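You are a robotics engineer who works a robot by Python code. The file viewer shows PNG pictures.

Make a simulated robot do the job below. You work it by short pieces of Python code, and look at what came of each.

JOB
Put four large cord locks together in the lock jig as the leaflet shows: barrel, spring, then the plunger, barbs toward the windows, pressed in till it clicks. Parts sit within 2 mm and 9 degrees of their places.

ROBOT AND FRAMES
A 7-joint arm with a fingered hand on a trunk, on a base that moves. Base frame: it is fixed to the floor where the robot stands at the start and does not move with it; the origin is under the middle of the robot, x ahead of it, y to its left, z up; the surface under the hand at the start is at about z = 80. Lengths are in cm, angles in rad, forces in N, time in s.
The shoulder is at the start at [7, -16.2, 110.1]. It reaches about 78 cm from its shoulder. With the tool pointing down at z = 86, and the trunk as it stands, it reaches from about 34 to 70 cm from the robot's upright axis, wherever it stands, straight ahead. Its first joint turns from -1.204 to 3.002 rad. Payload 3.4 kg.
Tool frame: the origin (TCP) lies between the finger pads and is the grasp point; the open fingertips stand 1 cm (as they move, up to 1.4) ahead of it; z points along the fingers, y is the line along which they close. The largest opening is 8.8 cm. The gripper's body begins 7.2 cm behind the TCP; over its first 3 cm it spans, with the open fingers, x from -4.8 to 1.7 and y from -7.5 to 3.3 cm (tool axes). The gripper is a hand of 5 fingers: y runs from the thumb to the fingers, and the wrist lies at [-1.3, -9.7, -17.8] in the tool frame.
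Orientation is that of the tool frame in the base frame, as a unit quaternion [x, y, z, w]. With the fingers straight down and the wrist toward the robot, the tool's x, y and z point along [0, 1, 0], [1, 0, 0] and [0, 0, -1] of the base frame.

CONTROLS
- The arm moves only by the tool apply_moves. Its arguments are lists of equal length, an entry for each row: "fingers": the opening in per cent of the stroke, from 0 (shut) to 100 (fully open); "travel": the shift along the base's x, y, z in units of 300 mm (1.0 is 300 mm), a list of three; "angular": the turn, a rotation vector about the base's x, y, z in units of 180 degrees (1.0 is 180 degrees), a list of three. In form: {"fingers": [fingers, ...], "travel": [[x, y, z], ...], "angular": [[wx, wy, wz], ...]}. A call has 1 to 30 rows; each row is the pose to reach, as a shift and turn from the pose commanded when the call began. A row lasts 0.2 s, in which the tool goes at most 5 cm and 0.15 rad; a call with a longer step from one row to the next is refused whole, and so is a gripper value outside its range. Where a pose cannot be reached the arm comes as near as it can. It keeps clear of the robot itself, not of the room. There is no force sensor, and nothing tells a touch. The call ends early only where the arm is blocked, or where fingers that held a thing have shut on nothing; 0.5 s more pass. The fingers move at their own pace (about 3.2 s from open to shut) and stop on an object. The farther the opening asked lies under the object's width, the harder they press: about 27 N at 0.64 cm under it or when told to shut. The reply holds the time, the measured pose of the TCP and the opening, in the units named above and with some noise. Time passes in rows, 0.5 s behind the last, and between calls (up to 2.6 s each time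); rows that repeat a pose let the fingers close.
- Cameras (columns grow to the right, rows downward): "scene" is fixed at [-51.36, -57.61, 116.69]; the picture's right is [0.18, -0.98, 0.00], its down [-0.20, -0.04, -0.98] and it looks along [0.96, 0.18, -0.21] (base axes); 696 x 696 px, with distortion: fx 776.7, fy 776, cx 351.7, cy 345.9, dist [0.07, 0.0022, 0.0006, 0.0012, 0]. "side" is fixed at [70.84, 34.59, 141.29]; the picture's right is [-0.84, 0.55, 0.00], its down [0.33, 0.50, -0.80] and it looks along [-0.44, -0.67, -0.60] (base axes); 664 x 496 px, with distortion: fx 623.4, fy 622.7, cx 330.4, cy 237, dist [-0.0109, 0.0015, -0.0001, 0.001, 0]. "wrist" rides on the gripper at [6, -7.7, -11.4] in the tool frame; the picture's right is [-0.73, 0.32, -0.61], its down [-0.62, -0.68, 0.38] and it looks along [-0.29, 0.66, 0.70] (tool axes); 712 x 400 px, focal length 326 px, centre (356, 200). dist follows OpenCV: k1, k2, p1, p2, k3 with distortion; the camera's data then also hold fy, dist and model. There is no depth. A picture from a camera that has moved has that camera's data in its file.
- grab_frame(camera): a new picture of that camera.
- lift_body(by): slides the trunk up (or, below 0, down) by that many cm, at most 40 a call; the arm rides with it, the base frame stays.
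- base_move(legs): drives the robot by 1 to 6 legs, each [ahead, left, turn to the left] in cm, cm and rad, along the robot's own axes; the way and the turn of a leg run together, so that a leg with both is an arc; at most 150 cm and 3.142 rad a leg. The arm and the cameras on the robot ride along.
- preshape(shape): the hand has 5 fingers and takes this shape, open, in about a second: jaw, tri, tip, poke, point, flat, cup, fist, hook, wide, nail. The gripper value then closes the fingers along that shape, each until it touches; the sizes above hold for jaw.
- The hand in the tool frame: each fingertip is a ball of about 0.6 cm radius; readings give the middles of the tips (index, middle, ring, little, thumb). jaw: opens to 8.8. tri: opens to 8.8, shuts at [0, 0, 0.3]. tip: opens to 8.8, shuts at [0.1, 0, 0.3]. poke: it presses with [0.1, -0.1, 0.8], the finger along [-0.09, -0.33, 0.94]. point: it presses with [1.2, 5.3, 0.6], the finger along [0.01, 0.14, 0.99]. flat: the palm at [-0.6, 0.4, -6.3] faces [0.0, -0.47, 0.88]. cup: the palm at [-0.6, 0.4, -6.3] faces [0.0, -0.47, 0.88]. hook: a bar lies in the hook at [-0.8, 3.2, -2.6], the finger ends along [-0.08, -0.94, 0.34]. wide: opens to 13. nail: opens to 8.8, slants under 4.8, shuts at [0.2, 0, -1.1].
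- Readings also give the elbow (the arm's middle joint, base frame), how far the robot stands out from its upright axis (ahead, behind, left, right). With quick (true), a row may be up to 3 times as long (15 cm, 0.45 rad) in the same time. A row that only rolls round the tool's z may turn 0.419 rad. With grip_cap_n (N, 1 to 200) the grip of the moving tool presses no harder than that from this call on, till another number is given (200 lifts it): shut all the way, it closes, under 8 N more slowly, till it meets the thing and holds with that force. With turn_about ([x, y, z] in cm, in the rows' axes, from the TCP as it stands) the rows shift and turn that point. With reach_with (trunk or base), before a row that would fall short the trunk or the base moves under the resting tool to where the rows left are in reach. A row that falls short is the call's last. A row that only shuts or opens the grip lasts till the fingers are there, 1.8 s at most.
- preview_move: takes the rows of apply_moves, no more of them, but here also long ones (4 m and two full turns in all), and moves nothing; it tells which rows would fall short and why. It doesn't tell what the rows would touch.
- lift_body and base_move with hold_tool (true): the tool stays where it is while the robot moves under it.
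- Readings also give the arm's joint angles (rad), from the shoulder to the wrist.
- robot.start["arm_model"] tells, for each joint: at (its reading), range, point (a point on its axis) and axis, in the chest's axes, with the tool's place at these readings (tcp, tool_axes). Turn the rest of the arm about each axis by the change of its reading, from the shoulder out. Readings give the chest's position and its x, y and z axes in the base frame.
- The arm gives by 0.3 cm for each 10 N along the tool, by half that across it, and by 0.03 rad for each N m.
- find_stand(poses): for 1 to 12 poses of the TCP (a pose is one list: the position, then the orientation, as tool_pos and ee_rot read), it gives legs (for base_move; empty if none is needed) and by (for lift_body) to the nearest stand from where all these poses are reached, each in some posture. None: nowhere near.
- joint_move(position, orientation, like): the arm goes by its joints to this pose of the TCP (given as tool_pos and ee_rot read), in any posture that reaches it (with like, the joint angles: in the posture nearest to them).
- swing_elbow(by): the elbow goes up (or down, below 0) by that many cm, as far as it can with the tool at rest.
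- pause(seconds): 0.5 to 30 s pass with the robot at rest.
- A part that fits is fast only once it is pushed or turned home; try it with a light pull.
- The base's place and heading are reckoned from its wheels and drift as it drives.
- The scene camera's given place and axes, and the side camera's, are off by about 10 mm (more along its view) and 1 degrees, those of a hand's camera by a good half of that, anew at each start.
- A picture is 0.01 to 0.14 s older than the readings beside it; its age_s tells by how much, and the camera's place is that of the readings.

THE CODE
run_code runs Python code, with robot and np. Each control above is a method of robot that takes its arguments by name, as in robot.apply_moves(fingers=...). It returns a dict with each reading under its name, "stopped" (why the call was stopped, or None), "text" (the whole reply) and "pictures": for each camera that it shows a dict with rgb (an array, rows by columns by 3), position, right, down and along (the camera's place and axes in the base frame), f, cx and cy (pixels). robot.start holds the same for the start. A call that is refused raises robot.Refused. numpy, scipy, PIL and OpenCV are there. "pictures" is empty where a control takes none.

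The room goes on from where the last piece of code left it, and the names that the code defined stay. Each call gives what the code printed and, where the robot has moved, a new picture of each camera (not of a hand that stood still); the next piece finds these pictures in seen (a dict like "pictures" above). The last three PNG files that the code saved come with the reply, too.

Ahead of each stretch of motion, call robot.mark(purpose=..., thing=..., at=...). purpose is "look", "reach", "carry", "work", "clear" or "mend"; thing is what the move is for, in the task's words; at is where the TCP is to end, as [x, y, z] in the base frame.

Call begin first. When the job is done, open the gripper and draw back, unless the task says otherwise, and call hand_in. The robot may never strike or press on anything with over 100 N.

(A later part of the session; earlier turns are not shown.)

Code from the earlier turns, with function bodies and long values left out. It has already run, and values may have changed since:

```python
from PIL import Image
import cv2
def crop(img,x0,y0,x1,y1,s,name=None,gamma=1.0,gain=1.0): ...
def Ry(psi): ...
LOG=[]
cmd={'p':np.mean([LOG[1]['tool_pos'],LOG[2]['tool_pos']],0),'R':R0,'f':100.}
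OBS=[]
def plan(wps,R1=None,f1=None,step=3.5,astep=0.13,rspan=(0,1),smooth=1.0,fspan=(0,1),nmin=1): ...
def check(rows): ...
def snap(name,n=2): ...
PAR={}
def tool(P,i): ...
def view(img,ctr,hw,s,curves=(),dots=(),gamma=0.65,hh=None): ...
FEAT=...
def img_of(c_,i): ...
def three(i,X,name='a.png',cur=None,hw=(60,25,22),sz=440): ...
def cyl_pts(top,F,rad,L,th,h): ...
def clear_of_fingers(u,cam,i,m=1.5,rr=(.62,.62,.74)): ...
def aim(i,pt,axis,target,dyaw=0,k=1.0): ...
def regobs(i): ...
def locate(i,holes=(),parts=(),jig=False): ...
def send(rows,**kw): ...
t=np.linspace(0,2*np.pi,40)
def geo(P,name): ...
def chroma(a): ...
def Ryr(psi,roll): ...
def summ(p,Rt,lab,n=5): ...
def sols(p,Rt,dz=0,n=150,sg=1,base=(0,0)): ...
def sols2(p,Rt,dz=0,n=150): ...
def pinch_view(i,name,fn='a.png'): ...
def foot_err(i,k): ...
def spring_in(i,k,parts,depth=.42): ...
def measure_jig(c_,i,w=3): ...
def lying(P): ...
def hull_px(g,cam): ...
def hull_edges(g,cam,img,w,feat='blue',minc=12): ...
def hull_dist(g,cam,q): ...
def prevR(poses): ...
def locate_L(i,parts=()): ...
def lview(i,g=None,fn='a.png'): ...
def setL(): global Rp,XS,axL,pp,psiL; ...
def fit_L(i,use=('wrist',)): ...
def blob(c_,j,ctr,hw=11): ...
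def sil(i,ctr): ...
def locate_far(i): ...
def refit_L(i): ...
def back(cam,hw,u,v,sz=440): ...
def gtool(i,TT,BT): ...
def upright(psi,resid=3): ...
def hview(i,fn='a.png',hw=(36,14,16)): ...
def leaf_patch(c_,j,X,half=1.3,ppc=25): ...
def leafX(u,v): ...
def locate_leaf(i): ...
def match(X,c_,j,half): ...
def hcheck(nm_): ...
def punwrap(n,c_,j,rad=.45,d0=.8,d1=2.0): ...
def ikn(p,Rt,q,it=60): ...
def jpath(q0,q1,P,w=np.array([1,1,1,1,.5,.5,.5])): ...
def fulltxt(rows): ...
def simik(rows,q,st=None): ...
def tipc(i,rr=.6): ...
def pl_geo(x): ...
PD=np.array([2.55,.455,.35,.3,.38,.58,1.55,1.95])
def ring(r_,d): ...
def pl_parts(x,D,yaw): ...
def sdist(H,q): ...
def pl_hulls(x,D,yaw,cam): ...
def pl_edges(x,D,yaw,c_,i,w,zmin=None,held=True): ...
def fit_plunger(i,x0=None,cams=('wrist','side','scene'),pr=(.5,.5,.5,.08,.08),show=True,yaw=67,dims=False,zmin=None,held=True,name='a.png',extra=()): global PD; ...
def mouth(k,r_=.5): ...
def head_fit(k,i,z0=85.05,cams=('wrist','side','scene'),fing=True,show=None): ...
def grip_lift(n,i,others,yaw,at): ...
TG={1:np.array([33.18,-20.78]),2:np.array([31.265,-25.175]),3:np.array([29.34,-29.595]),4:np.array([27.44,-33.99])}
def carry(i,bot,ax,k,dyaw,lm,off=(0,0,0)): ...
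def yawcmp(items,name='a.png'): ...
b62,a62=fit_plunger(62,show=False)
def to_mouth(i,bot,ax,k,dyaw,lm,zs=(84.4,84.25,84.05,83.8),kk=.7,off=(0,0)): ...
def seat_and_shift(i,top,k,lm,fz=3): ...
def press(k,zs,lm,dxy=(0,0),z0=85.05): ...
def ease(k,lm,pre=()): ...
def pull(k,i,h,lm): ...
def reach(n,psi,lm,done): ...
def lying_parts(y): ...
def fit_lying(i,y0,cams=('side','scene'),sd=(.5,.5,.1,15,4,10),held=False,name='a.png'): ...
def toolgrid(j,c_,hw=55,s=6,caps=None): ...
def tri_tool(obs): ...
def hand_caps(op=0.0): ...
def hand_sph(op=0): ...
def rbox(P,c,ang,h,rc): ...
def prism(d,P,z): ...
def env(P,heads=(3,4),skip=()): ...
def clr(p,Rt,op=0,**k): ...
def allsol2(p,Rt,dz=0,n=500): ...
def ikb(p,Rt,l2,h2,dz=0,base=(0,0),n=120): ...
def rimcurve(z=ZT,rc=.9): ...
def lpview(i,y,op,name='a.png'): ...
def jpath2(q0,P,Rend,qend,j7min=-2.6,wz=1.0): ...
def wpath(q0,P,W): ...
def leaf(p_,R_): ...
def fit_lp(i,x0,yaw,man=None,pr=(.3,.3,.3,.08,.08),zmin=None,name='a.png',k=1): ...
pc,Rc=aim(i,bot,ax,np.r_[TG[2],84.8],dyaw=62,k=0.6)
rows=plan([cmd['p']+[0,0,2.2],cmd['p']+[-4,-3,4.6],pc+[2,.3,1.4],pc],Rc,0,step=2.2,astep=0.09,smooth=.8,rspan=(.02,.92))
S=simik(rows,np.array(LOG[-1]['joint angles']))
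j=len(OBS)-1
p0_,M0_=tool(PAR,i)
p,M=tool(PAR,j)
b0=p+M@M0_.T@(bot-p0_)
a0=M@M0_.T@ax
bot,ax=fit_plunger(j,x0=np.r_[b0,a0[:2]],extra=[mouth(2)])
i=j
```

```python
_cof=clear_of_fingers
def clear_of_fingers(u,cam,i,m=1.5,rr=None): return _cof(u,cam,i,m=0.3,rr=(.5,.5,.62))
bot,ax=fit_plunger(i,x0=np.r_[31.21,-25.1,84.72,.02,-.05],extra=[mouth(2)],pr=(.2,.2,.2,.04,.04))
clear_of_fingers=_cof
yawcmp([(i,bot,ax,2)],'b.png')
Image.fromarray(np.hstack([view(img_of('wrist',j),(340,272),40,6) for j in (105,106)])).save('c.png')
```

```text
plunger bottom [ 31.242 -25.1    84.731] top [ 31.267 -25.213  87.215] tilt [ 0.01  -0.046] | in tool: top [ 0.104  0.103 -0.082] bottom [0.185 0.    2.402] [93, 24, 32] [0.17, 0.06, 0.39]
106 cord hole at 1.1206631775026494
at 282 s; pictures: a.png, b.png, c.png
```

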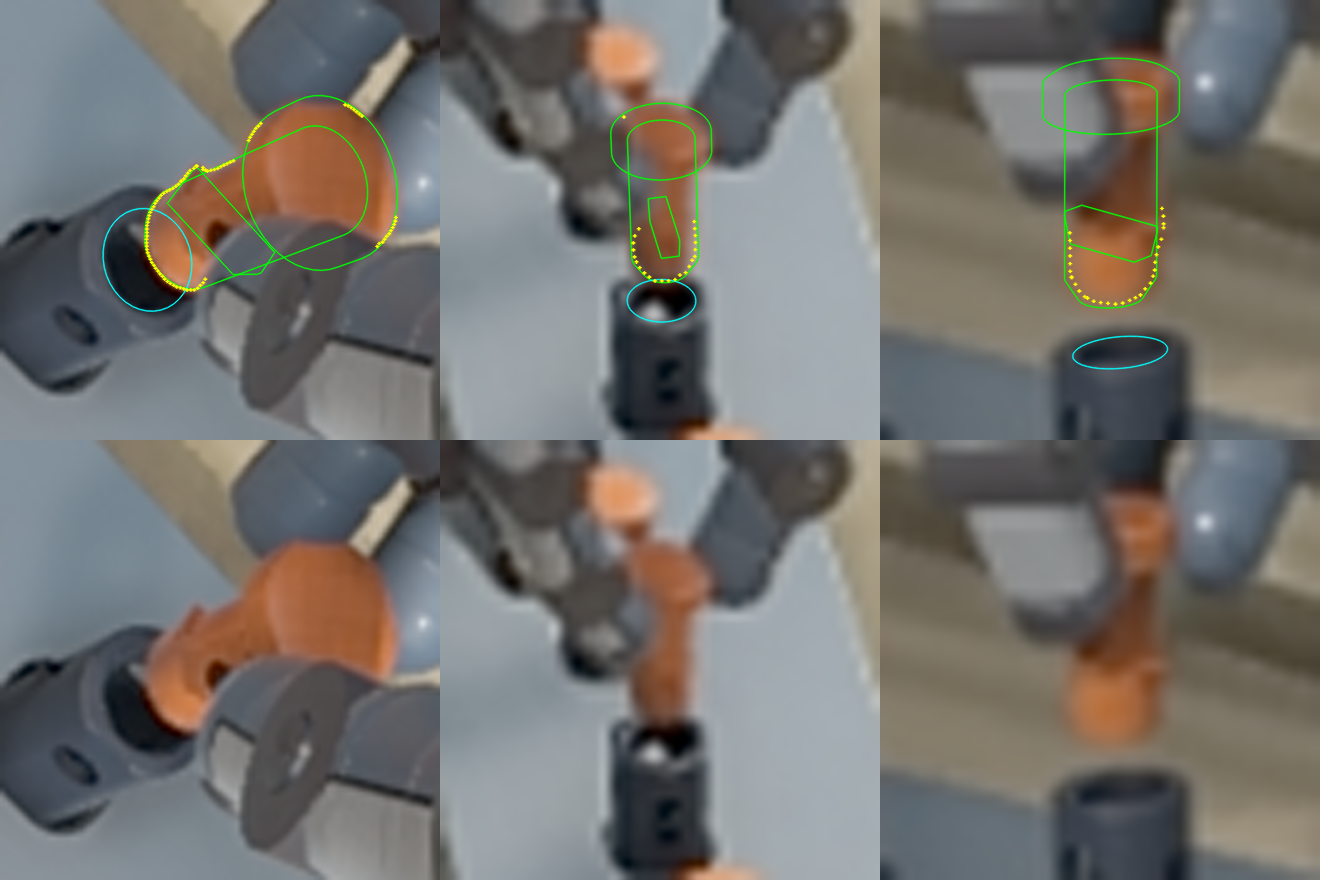

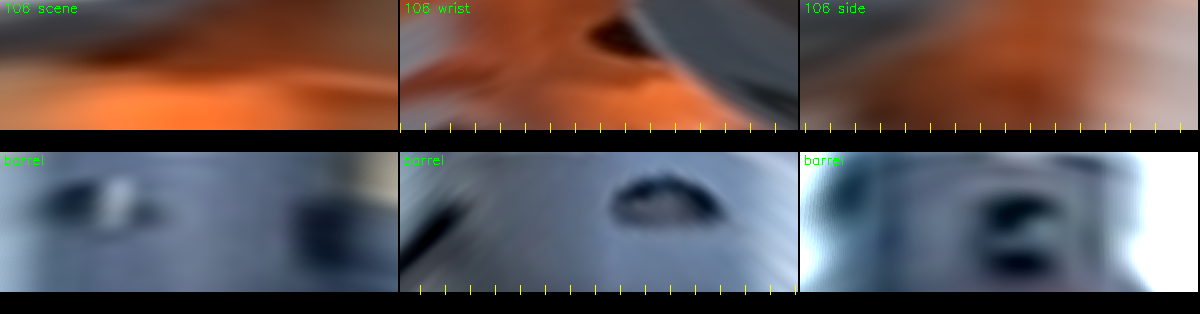

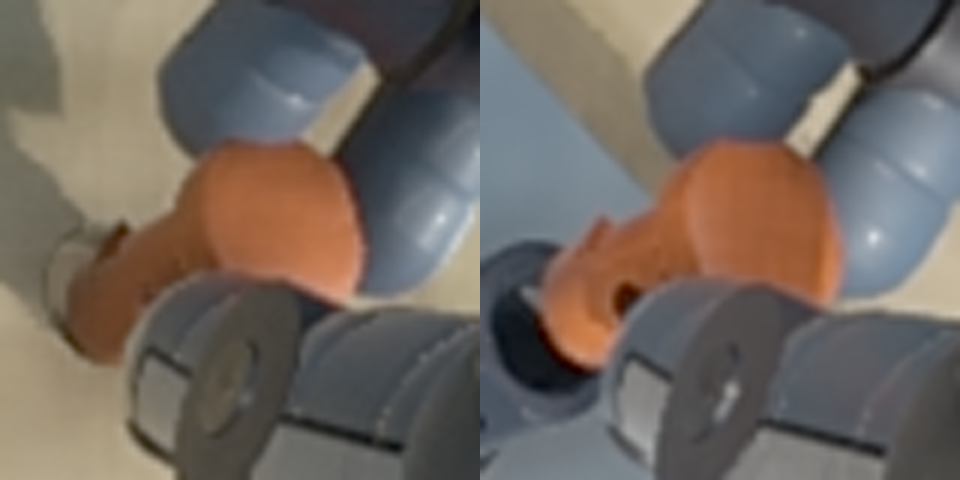

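```python
def clear_of_fingers(u,cam,i,m=1.5,rr=None): return _cof(u,cam,i,m=0.3,rr=(.5,.5,.62))
i,bot,ax=to_mouth(i,bot,ax,2,3.5,(),zs=(84.45,84.25,84.0,83.75),kk=.6,off=(0,.02))
clear_of_fingers=_cof
```

```text
t 283.1 stop None cmd [ 31.229 -25.288  86.212] err [0.051 0.078 0.258] rot [ 0.002  0.001 -0.001] gap 0.88 tips [[0.7, 0.9, 0.3], [-0.65, 0.92, 0.3], [-0.01, -0.99, 0.21]] q [ 1.3   2.03 -1.94  2.03 -2.13  0.32 -2.65]
107 in mouth tcp from cam - cmd [ 0.031 -0.086  0.058] [-0. -0. -0.]
located 107 fit-cmd [ 0.069 -0.031  0.026] [ 0.001  0.001 -0.001] res [0.05, 0.06, 0.08]
carried estimate [ 31.403 -25.192  83.835] [ 0.003 -0.015]
plunger bottom [ 31.454 -25.208  83.853] top [ 31.379 -25.223  86.339] tilt [-0.03  -0.006] | in tool: top [ 0.105  0.071 -0.101] bottom [0.176 0.053 2.385] [41, 3, 9] [0.15, 0.52, 0.24]
target [ 31.265 -25.175]
63 cord hole at 160.43961645280024
107 cord hole at 5.690639474567746
at 283 s; pictures: scene, wrist, side, a.png, b.png
```

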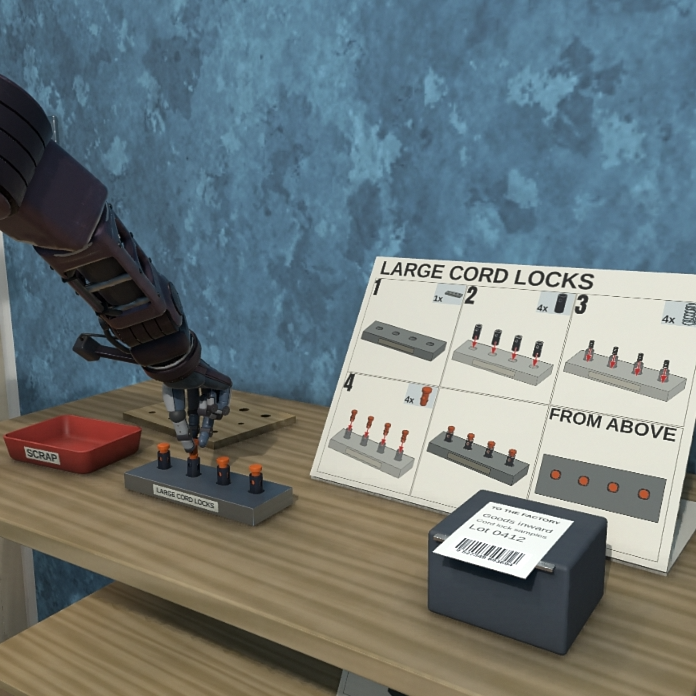

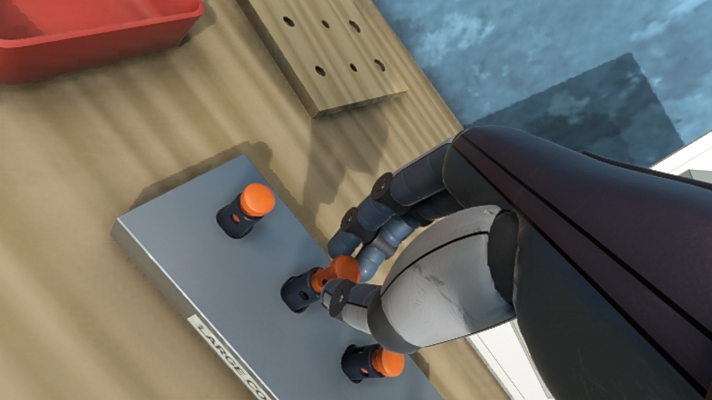

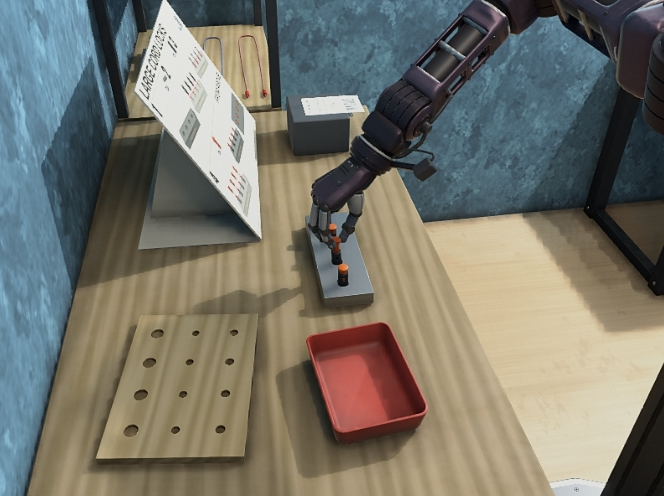

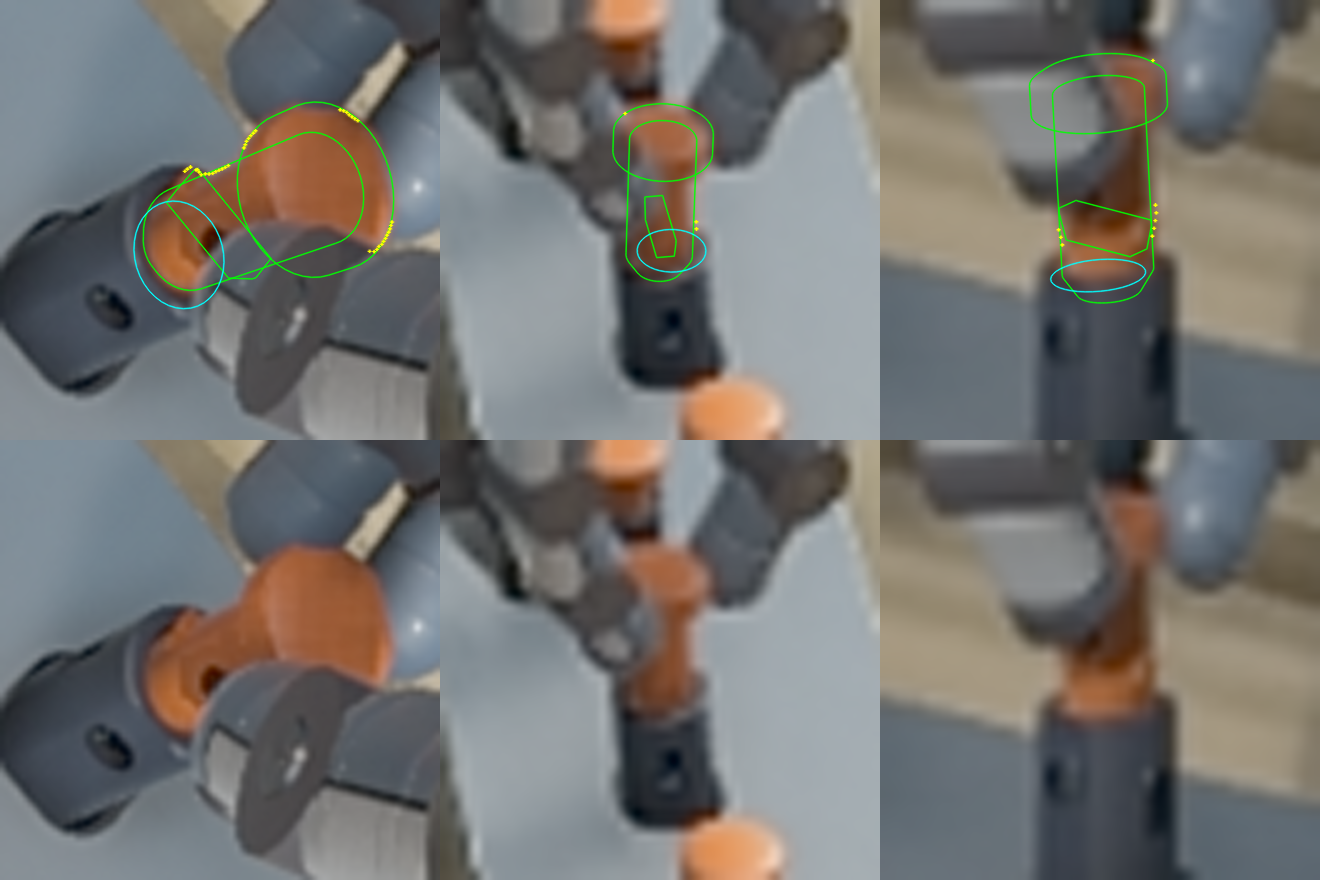

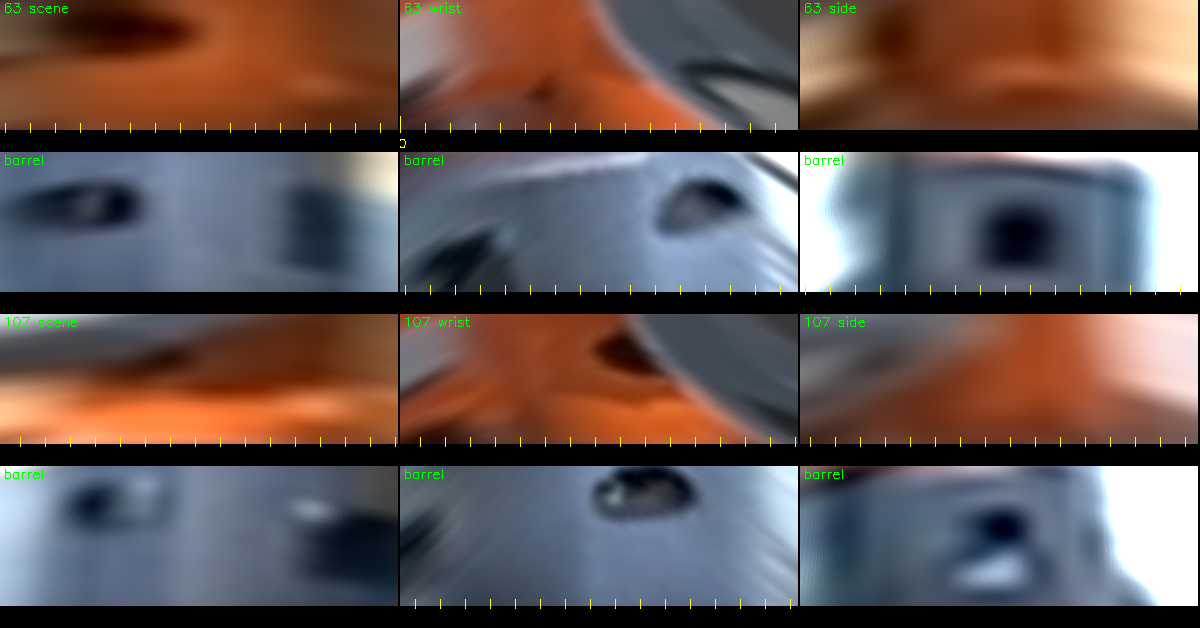

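```python
i,h=seat_and_shift(i,np.array([31.41,-25.22,86.34-.22]),2,())
bot,ax=fit_plunger(i,x0=np.r_[h-[0,0,PD[0]],0,0],zmin=84.15,pr=(.08,.08,.2,.04,.04),show=False)
yawcmp([(i,bot,ax,2)],'b.png')
```

```text
t 284.3 stop None cmd [ 31.113 -25.252  85.642] err [0.127 0.002 0.038] rot [ 0.005 -0.002 -0.002] gap 0.92 tips [[0.7, 0.86, 0.33], [-0.65, 0.92, 0.3], [-0.01, -0.99, 0.21]] q [ 1.32  2.03 -1.98  2.02 -2.17  0.31 -2.63]
108 barbs at rim tcp from cam - cmd [-0.059 -0.06   0.009] [ 0.001 -0.002 -0.002]
give 0.03820628950560945
t 287.5 stop None cmd [ 31.047 -25.123  86.85 ] err [0.033 0.083 0.04 ] rot [ 0.003 -0.003 -0.001] gap 0.28 tips [[0.7, 0.69, 0.37], [-0.7, 0.64, 0.33], [-0.05, -0.65, 0.35]] q [ 1.13  2.01 -1.82  2.03 -2.06  0.29 -2.65]
109 above head tcp from cam - cmd [ 0.07  -0.083 -0.054] [-0.001 -0.004  0.   ]
located 109 fit-cmd [ 0.045 -0.055 -0.105] [ 0.001 -0.003 -0.   ] res [0.05, 0.06, 0.04]
[[ 31.874 -24.581  86.378]
 [ 31.63  -25.96   86.416]
 [ 30.443 -25.137  86.393]]
head 2 obs 109 top [ 31.178 -25.166  85.777] {'wrist': 19, 'side': 5, 'scene': 10}
head in tool [0.023 0.08  0.969]
plunger bottom [ 31.313 -25.127  83.277] top [ 31.167 -25.181  85.759] tilt [-0.059 -0.022] | in tool: top [0.006 0.071 0.987] bottom [0.077 0.2   3.469] [15, 0, 5] [0.05, 0.26]
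109 cord hole at nan
at 287 s; pictures: scene, wrist, side, a.png, b.png
```

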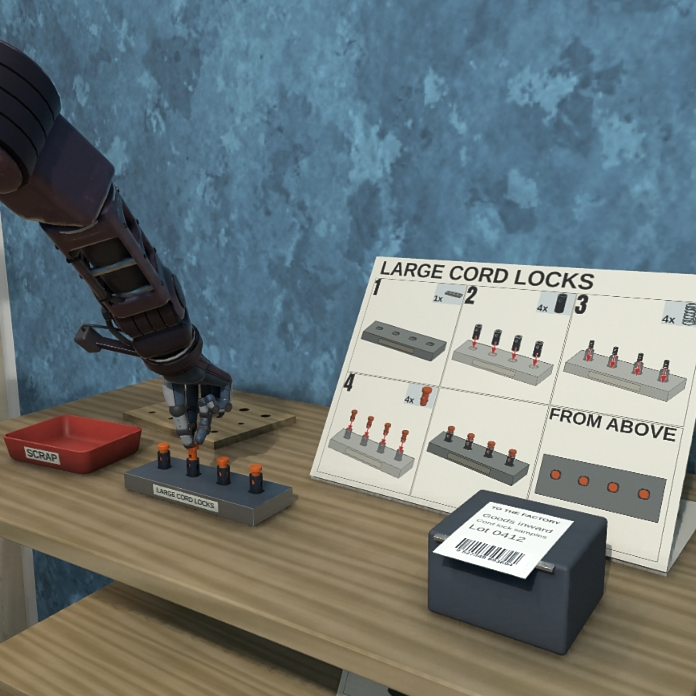

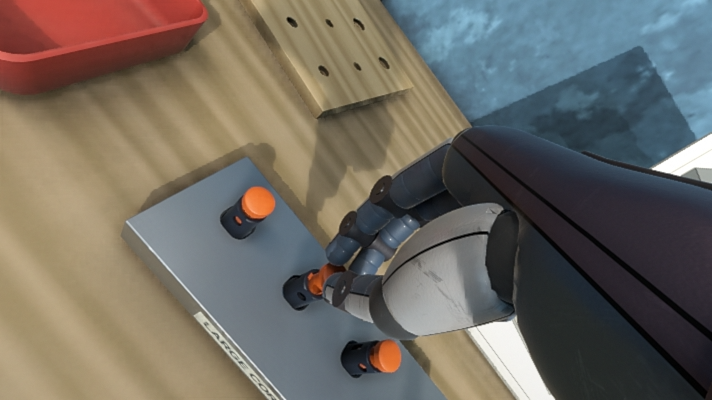

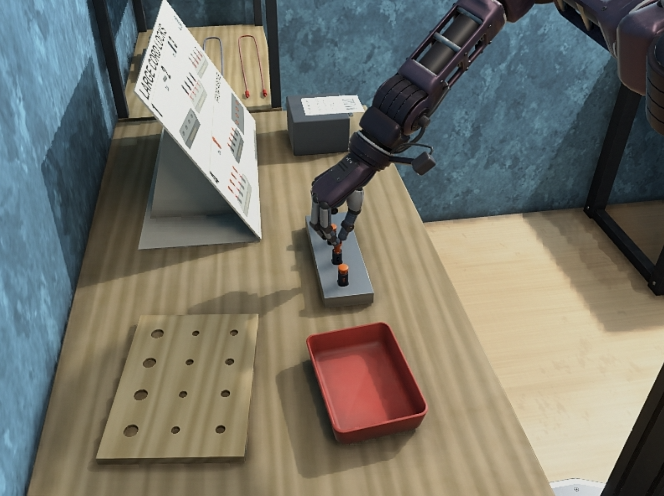

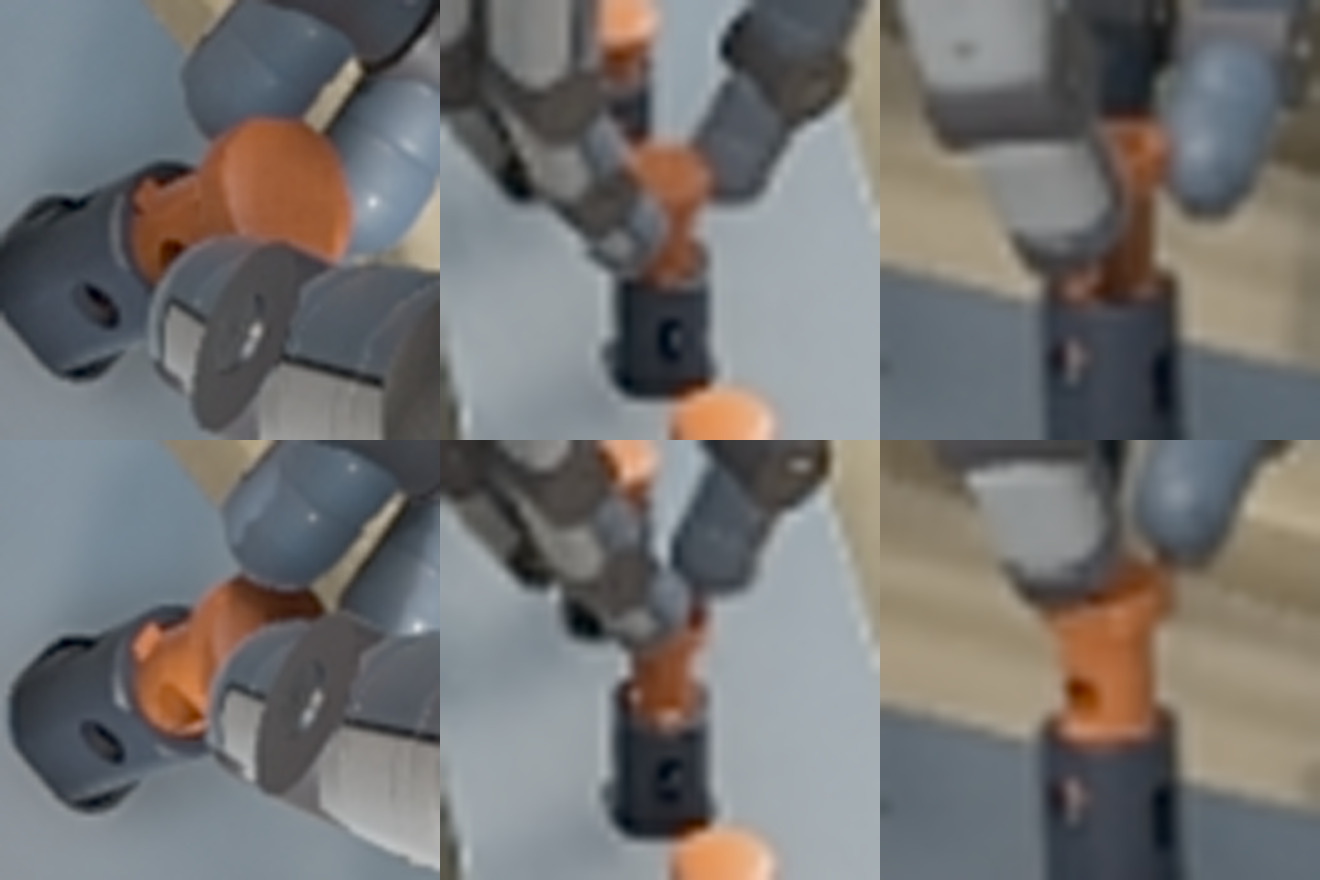

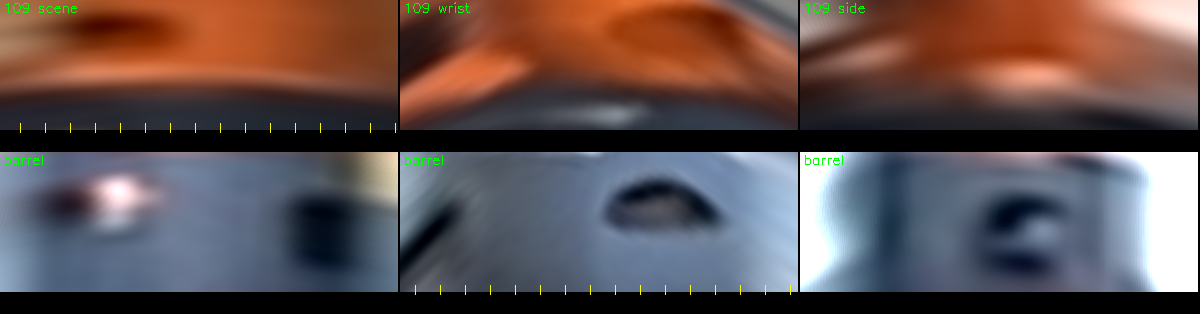

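```python
i=press(2,(86.6,86.3,86.0,85.75,85.5,85.3,85.12),(),(.0,.0))
```

```text
t 289.4 stop None cmd [ 31.047 -25.123  85.12 ] err [0.183 0.013 0.68 ] rot [-0.001 -0.011 -0.002] gap 0.41 tips [[0.79, 0.7, 0.37], [-0.69, 0.4, 0.07], [0.0, -0.74, 0.15]] q [ 1.18  1.99 -1.88  2.   -2.14  0.28 -2.6 ]
110 pressed tcp from cam - cmd [ 0.183 -0.089  0.667] [-0.007 -0.011  0.001]
located 110 fit-cmd [ 0.175 -0.058  0.54 ] [-0.004 -0.012 -0.001] res [0.12, 0.3, 0.06]
head 2 obs 110 top [ 31.169 -25.157  84.948] {'wrist': 32, 'side': 4, 'scene': 7}
at 290 s; pictures: scene, wrist, side, a.png
```

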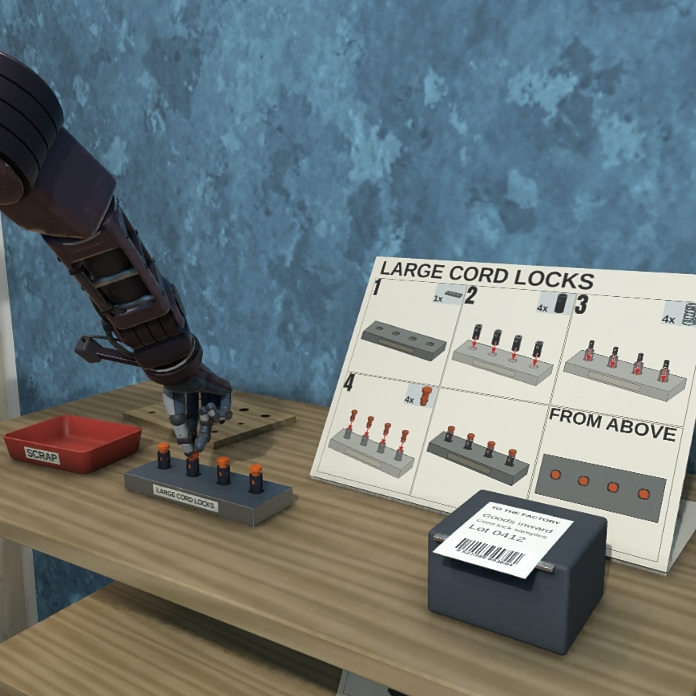

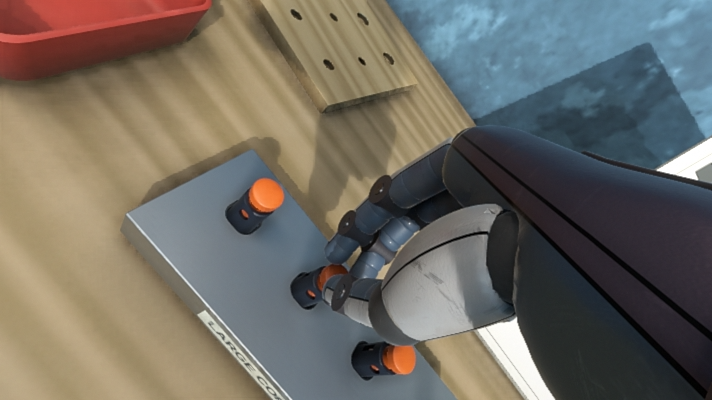

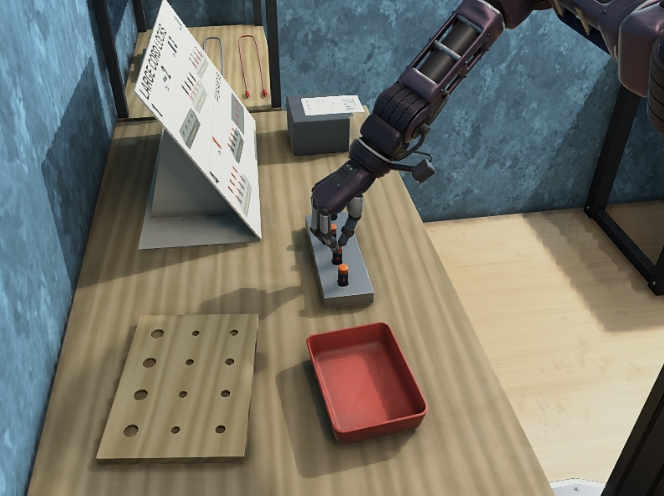

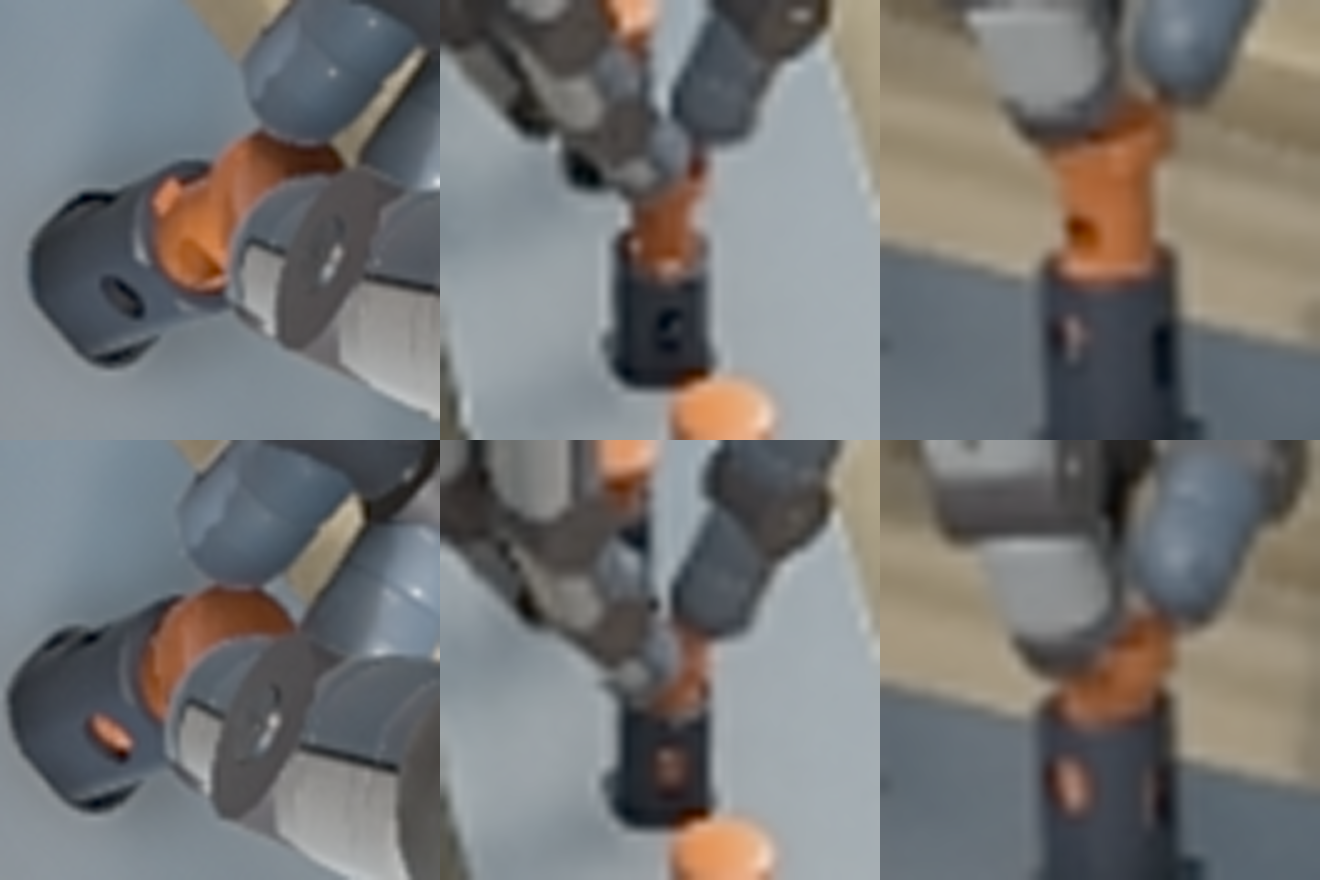

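```python
i,h=ease(2,())
assert abs(h[2]-85.08)<.1
pg=pull(2,i,h,())
```

```text
t 291.0 stop None cmd [ 31.047 -25.123  85.12 ] err [ 0.143 -0.047 -0.04 ] rot [-0.    -0.003 -0.001] gap 1.88 tips [[0.83, 1.48, 0.3], [-0.85, 1.57, 0.4], [0.05, -1.61, 0.32]] q [ 1.19  1.98 -1.9   2.   -2.15  0.27 -2.58]
111 eased tcp from cam - cmd [-0.09  -0.053 -0.022] [-0.001 -0.001 -0.   ]
located 111 fit-cmd [ 0.027 -0.089 -0.095] [-0.001 -0.002 -0.001] res [0.06, 0.06, 0.08]
head 2 obs 111 top [ 31.225 -25.173  85.047] {'wrist': 106, 'side': 30, 'scene': 10}
head in tool [ 0.06   0.144 -0.021]
t 292.9 stop None cmd [ 31.078 -25.091  85.691] err [ 0.192 -0.069  0.079] rot [-0.    -0.003 -0.001] gap 0.71 tips [[0.66, 0.8, 0.19], [-0.72, 0.96, 0.29], [-0.03, -1.12, 0.37]] q [ 1.17  1.99 -1.87  2.01 -2.13  0.28 -2.6 ]
112 pull tcp from cam - cmd [ 0.068 -0.036 -0.037] [-0.002 -0.001 -0.001]
located 112 fit-cmd [ 0.072 -0.06  -0.051] [-0.001 -0.002 -0.001] res [0.05, 0.05, 0.08]
at 293 s; pictures: scene, wrist, side, a.png
```

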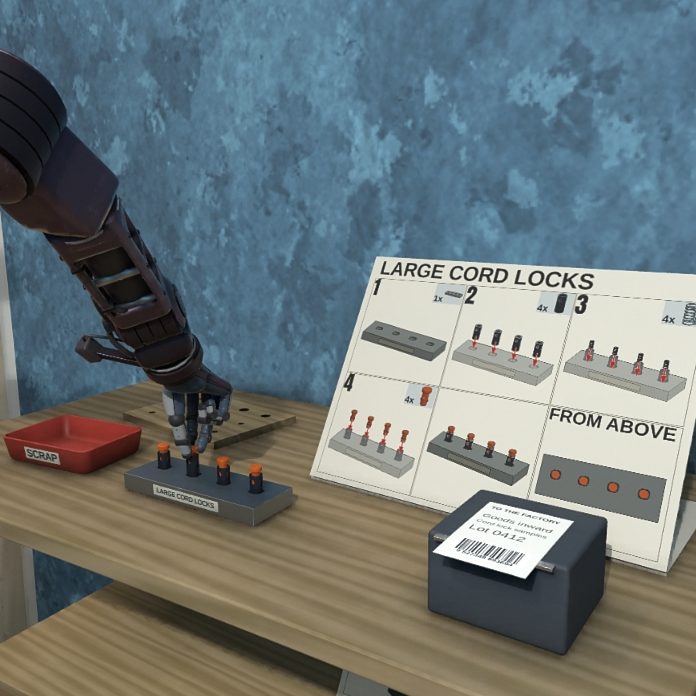

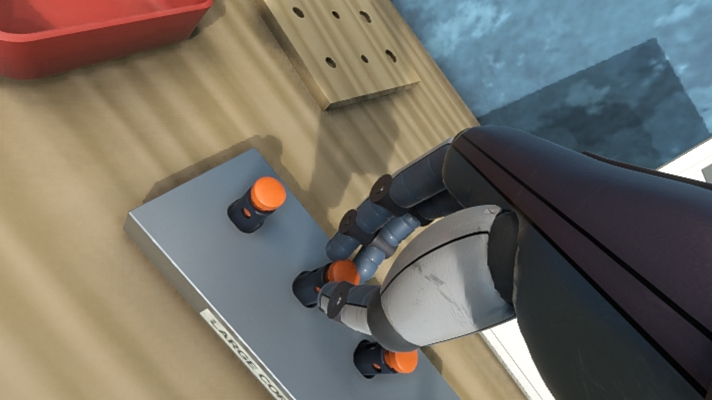

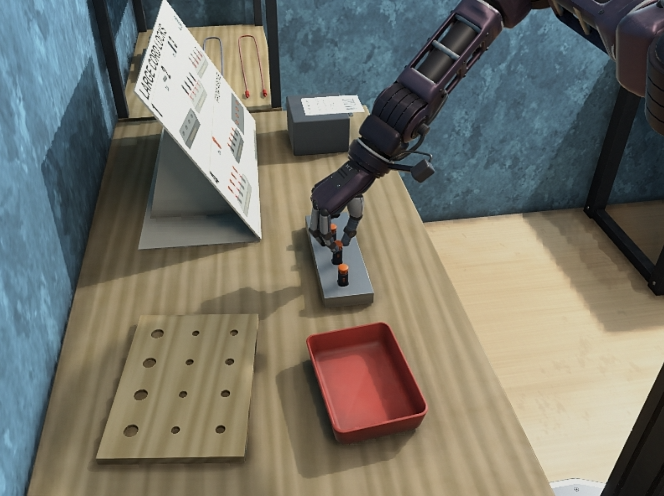

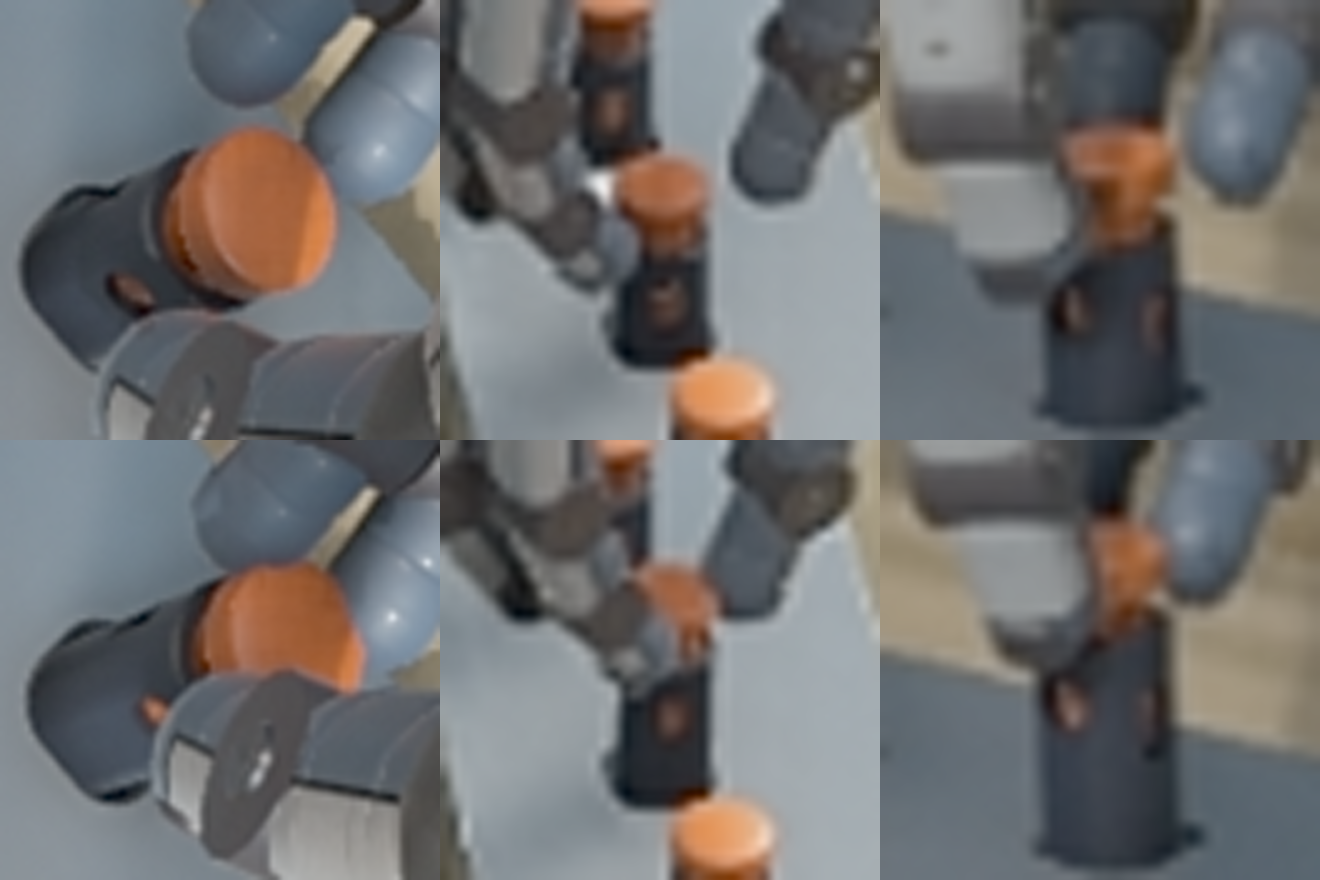

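```python
r=send([(pg+[.03,-.02,.15],cmd['R'],0),(pg+[.04,-.03,-.1],cmd['R'],0)])
pf=np.array([31.,-23.,98.])
robot.mark(purpose='clear',thing='cord locks',at=[float(a) for a in pf])
r=send([(cmd['p'].copy(),cmd['R'],25)])
rows=plan([cmd['p']+[0,0,3.0],pf],Ry(-30),100,step=1.6,astep=.08,smooth=.7,rspan=(.12,.9),fspan=(.12,.4))
check(rows); r=send(rows)
snap('final',6); i=len(OBS)-1; regobs(i); locate(i,parts=(),jig=True)
for k in (1,2,3,4):
    h=head_fit(k,i,cams=('side','scene'),fing=False); print('   off the hole axis',(h[:2]-PAR[f'xh{k}']).round(2))
Image.fromarray(crop(OBS[i]['scene']['rgb'],115,425,305,535,7,gamma=.65)).save('a.png')
Image.fromarray(np.hstack([crop(OBS[i]['side']['rgb'],295,195,385,310,7,gamma=.65),cv2.resize(crop(OBS[i]['wrist']['rgb'],150,220,420,400,4,gamma=.65),(1207,805))])).save('b.png')
j0=min(j for j in range(len(OBS)) if 'side' in OBS[j] and 'scene' in OBS[j])
D=[np.clip(np.abs(OBS[i][c_]['rgb']/OBS[i][c_]['rgb'].mean()-OBS[j0][c_]['rgb']/OBS[j0][c_]['rgb'].mean())*300,0,255).astype(np.uint8) for c_ in ('side','scene')]
Image.fromarray(np.hstack([D[0],D[1][200:]])).save('c.png')
```

```text
t 293.6 stop None cmd [ 31.118 -25.121  85.141] err [ 0.202 -0.029  0.109] rot [-0.    -0.003 -0.001] gap 0.69 tips [[0.66, 0.8, 0.19], [-0.72, 0.96, 0.29], [-0.03, -1.12, 0.37]] q [ 1.18  1.98 -1.9   2.   -2.15  0.28 -2.58]
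t 295.0 stop None cmd [ 31.118 -25.121  85.141] err [ 0.202 -0.029  0.109] rot [-0.    -0.003 -0.001] gap 2.14 tips [[0.76, 1.62, 0.36], [-0.72, 1.77, 0.38], [-0.01, -1.82, 0.26]] q [ 1.19  1.98 -1.9   2.   -2.15  0.28 -2.58]
t 297.3 stop None cmd [ 31. -23.  98.] err [ 0.1  -0.13 -0.19] rot [ 0.002 -0.003  0.003] gap 8.14 tips [[0.69, 4.79, 0.34], [-0.72, 4.97, 0.34], [-0.03, -4.99, 0.11]] q [ 1.29  2.17 -1.49  2.33 -2.09  0.89 -2.21]
113 final tcp from cam - cmd [ 0.045 -0.048 -0.364] [-0.    -0.002  0.002]
located 113 fit-cmd [ 0.077 -0.145 -0.288] [ 0.001 -0.002  0.002] res [0.35, 0.13, 0.05]
head 1 obs 113 top [ 33.131 -20.769  85.06 ] {'side': 37, 'scene': 38}
   off the hole axis [-0.02  0.03]
head 2 obs 113 top [ 31.251 -25.171  85.065] {'side': 34, 'scene': 39}
   off the hole axis [0.02 0.03]
head 3 obs 113 top [ 29.307 -29.564  85.137] {'side': 33, 'scene': 40}
   off the hole axis [-0.02  0.03]
head 4 obs 113 top [ 27.426 -34.     85.142] {'side': 31, 'scene': 41}
   off the hole axis [ 0.02 -0.  ]
at 304 s; pictures: scene, wrist, side, a.png, b.png, c.png
```

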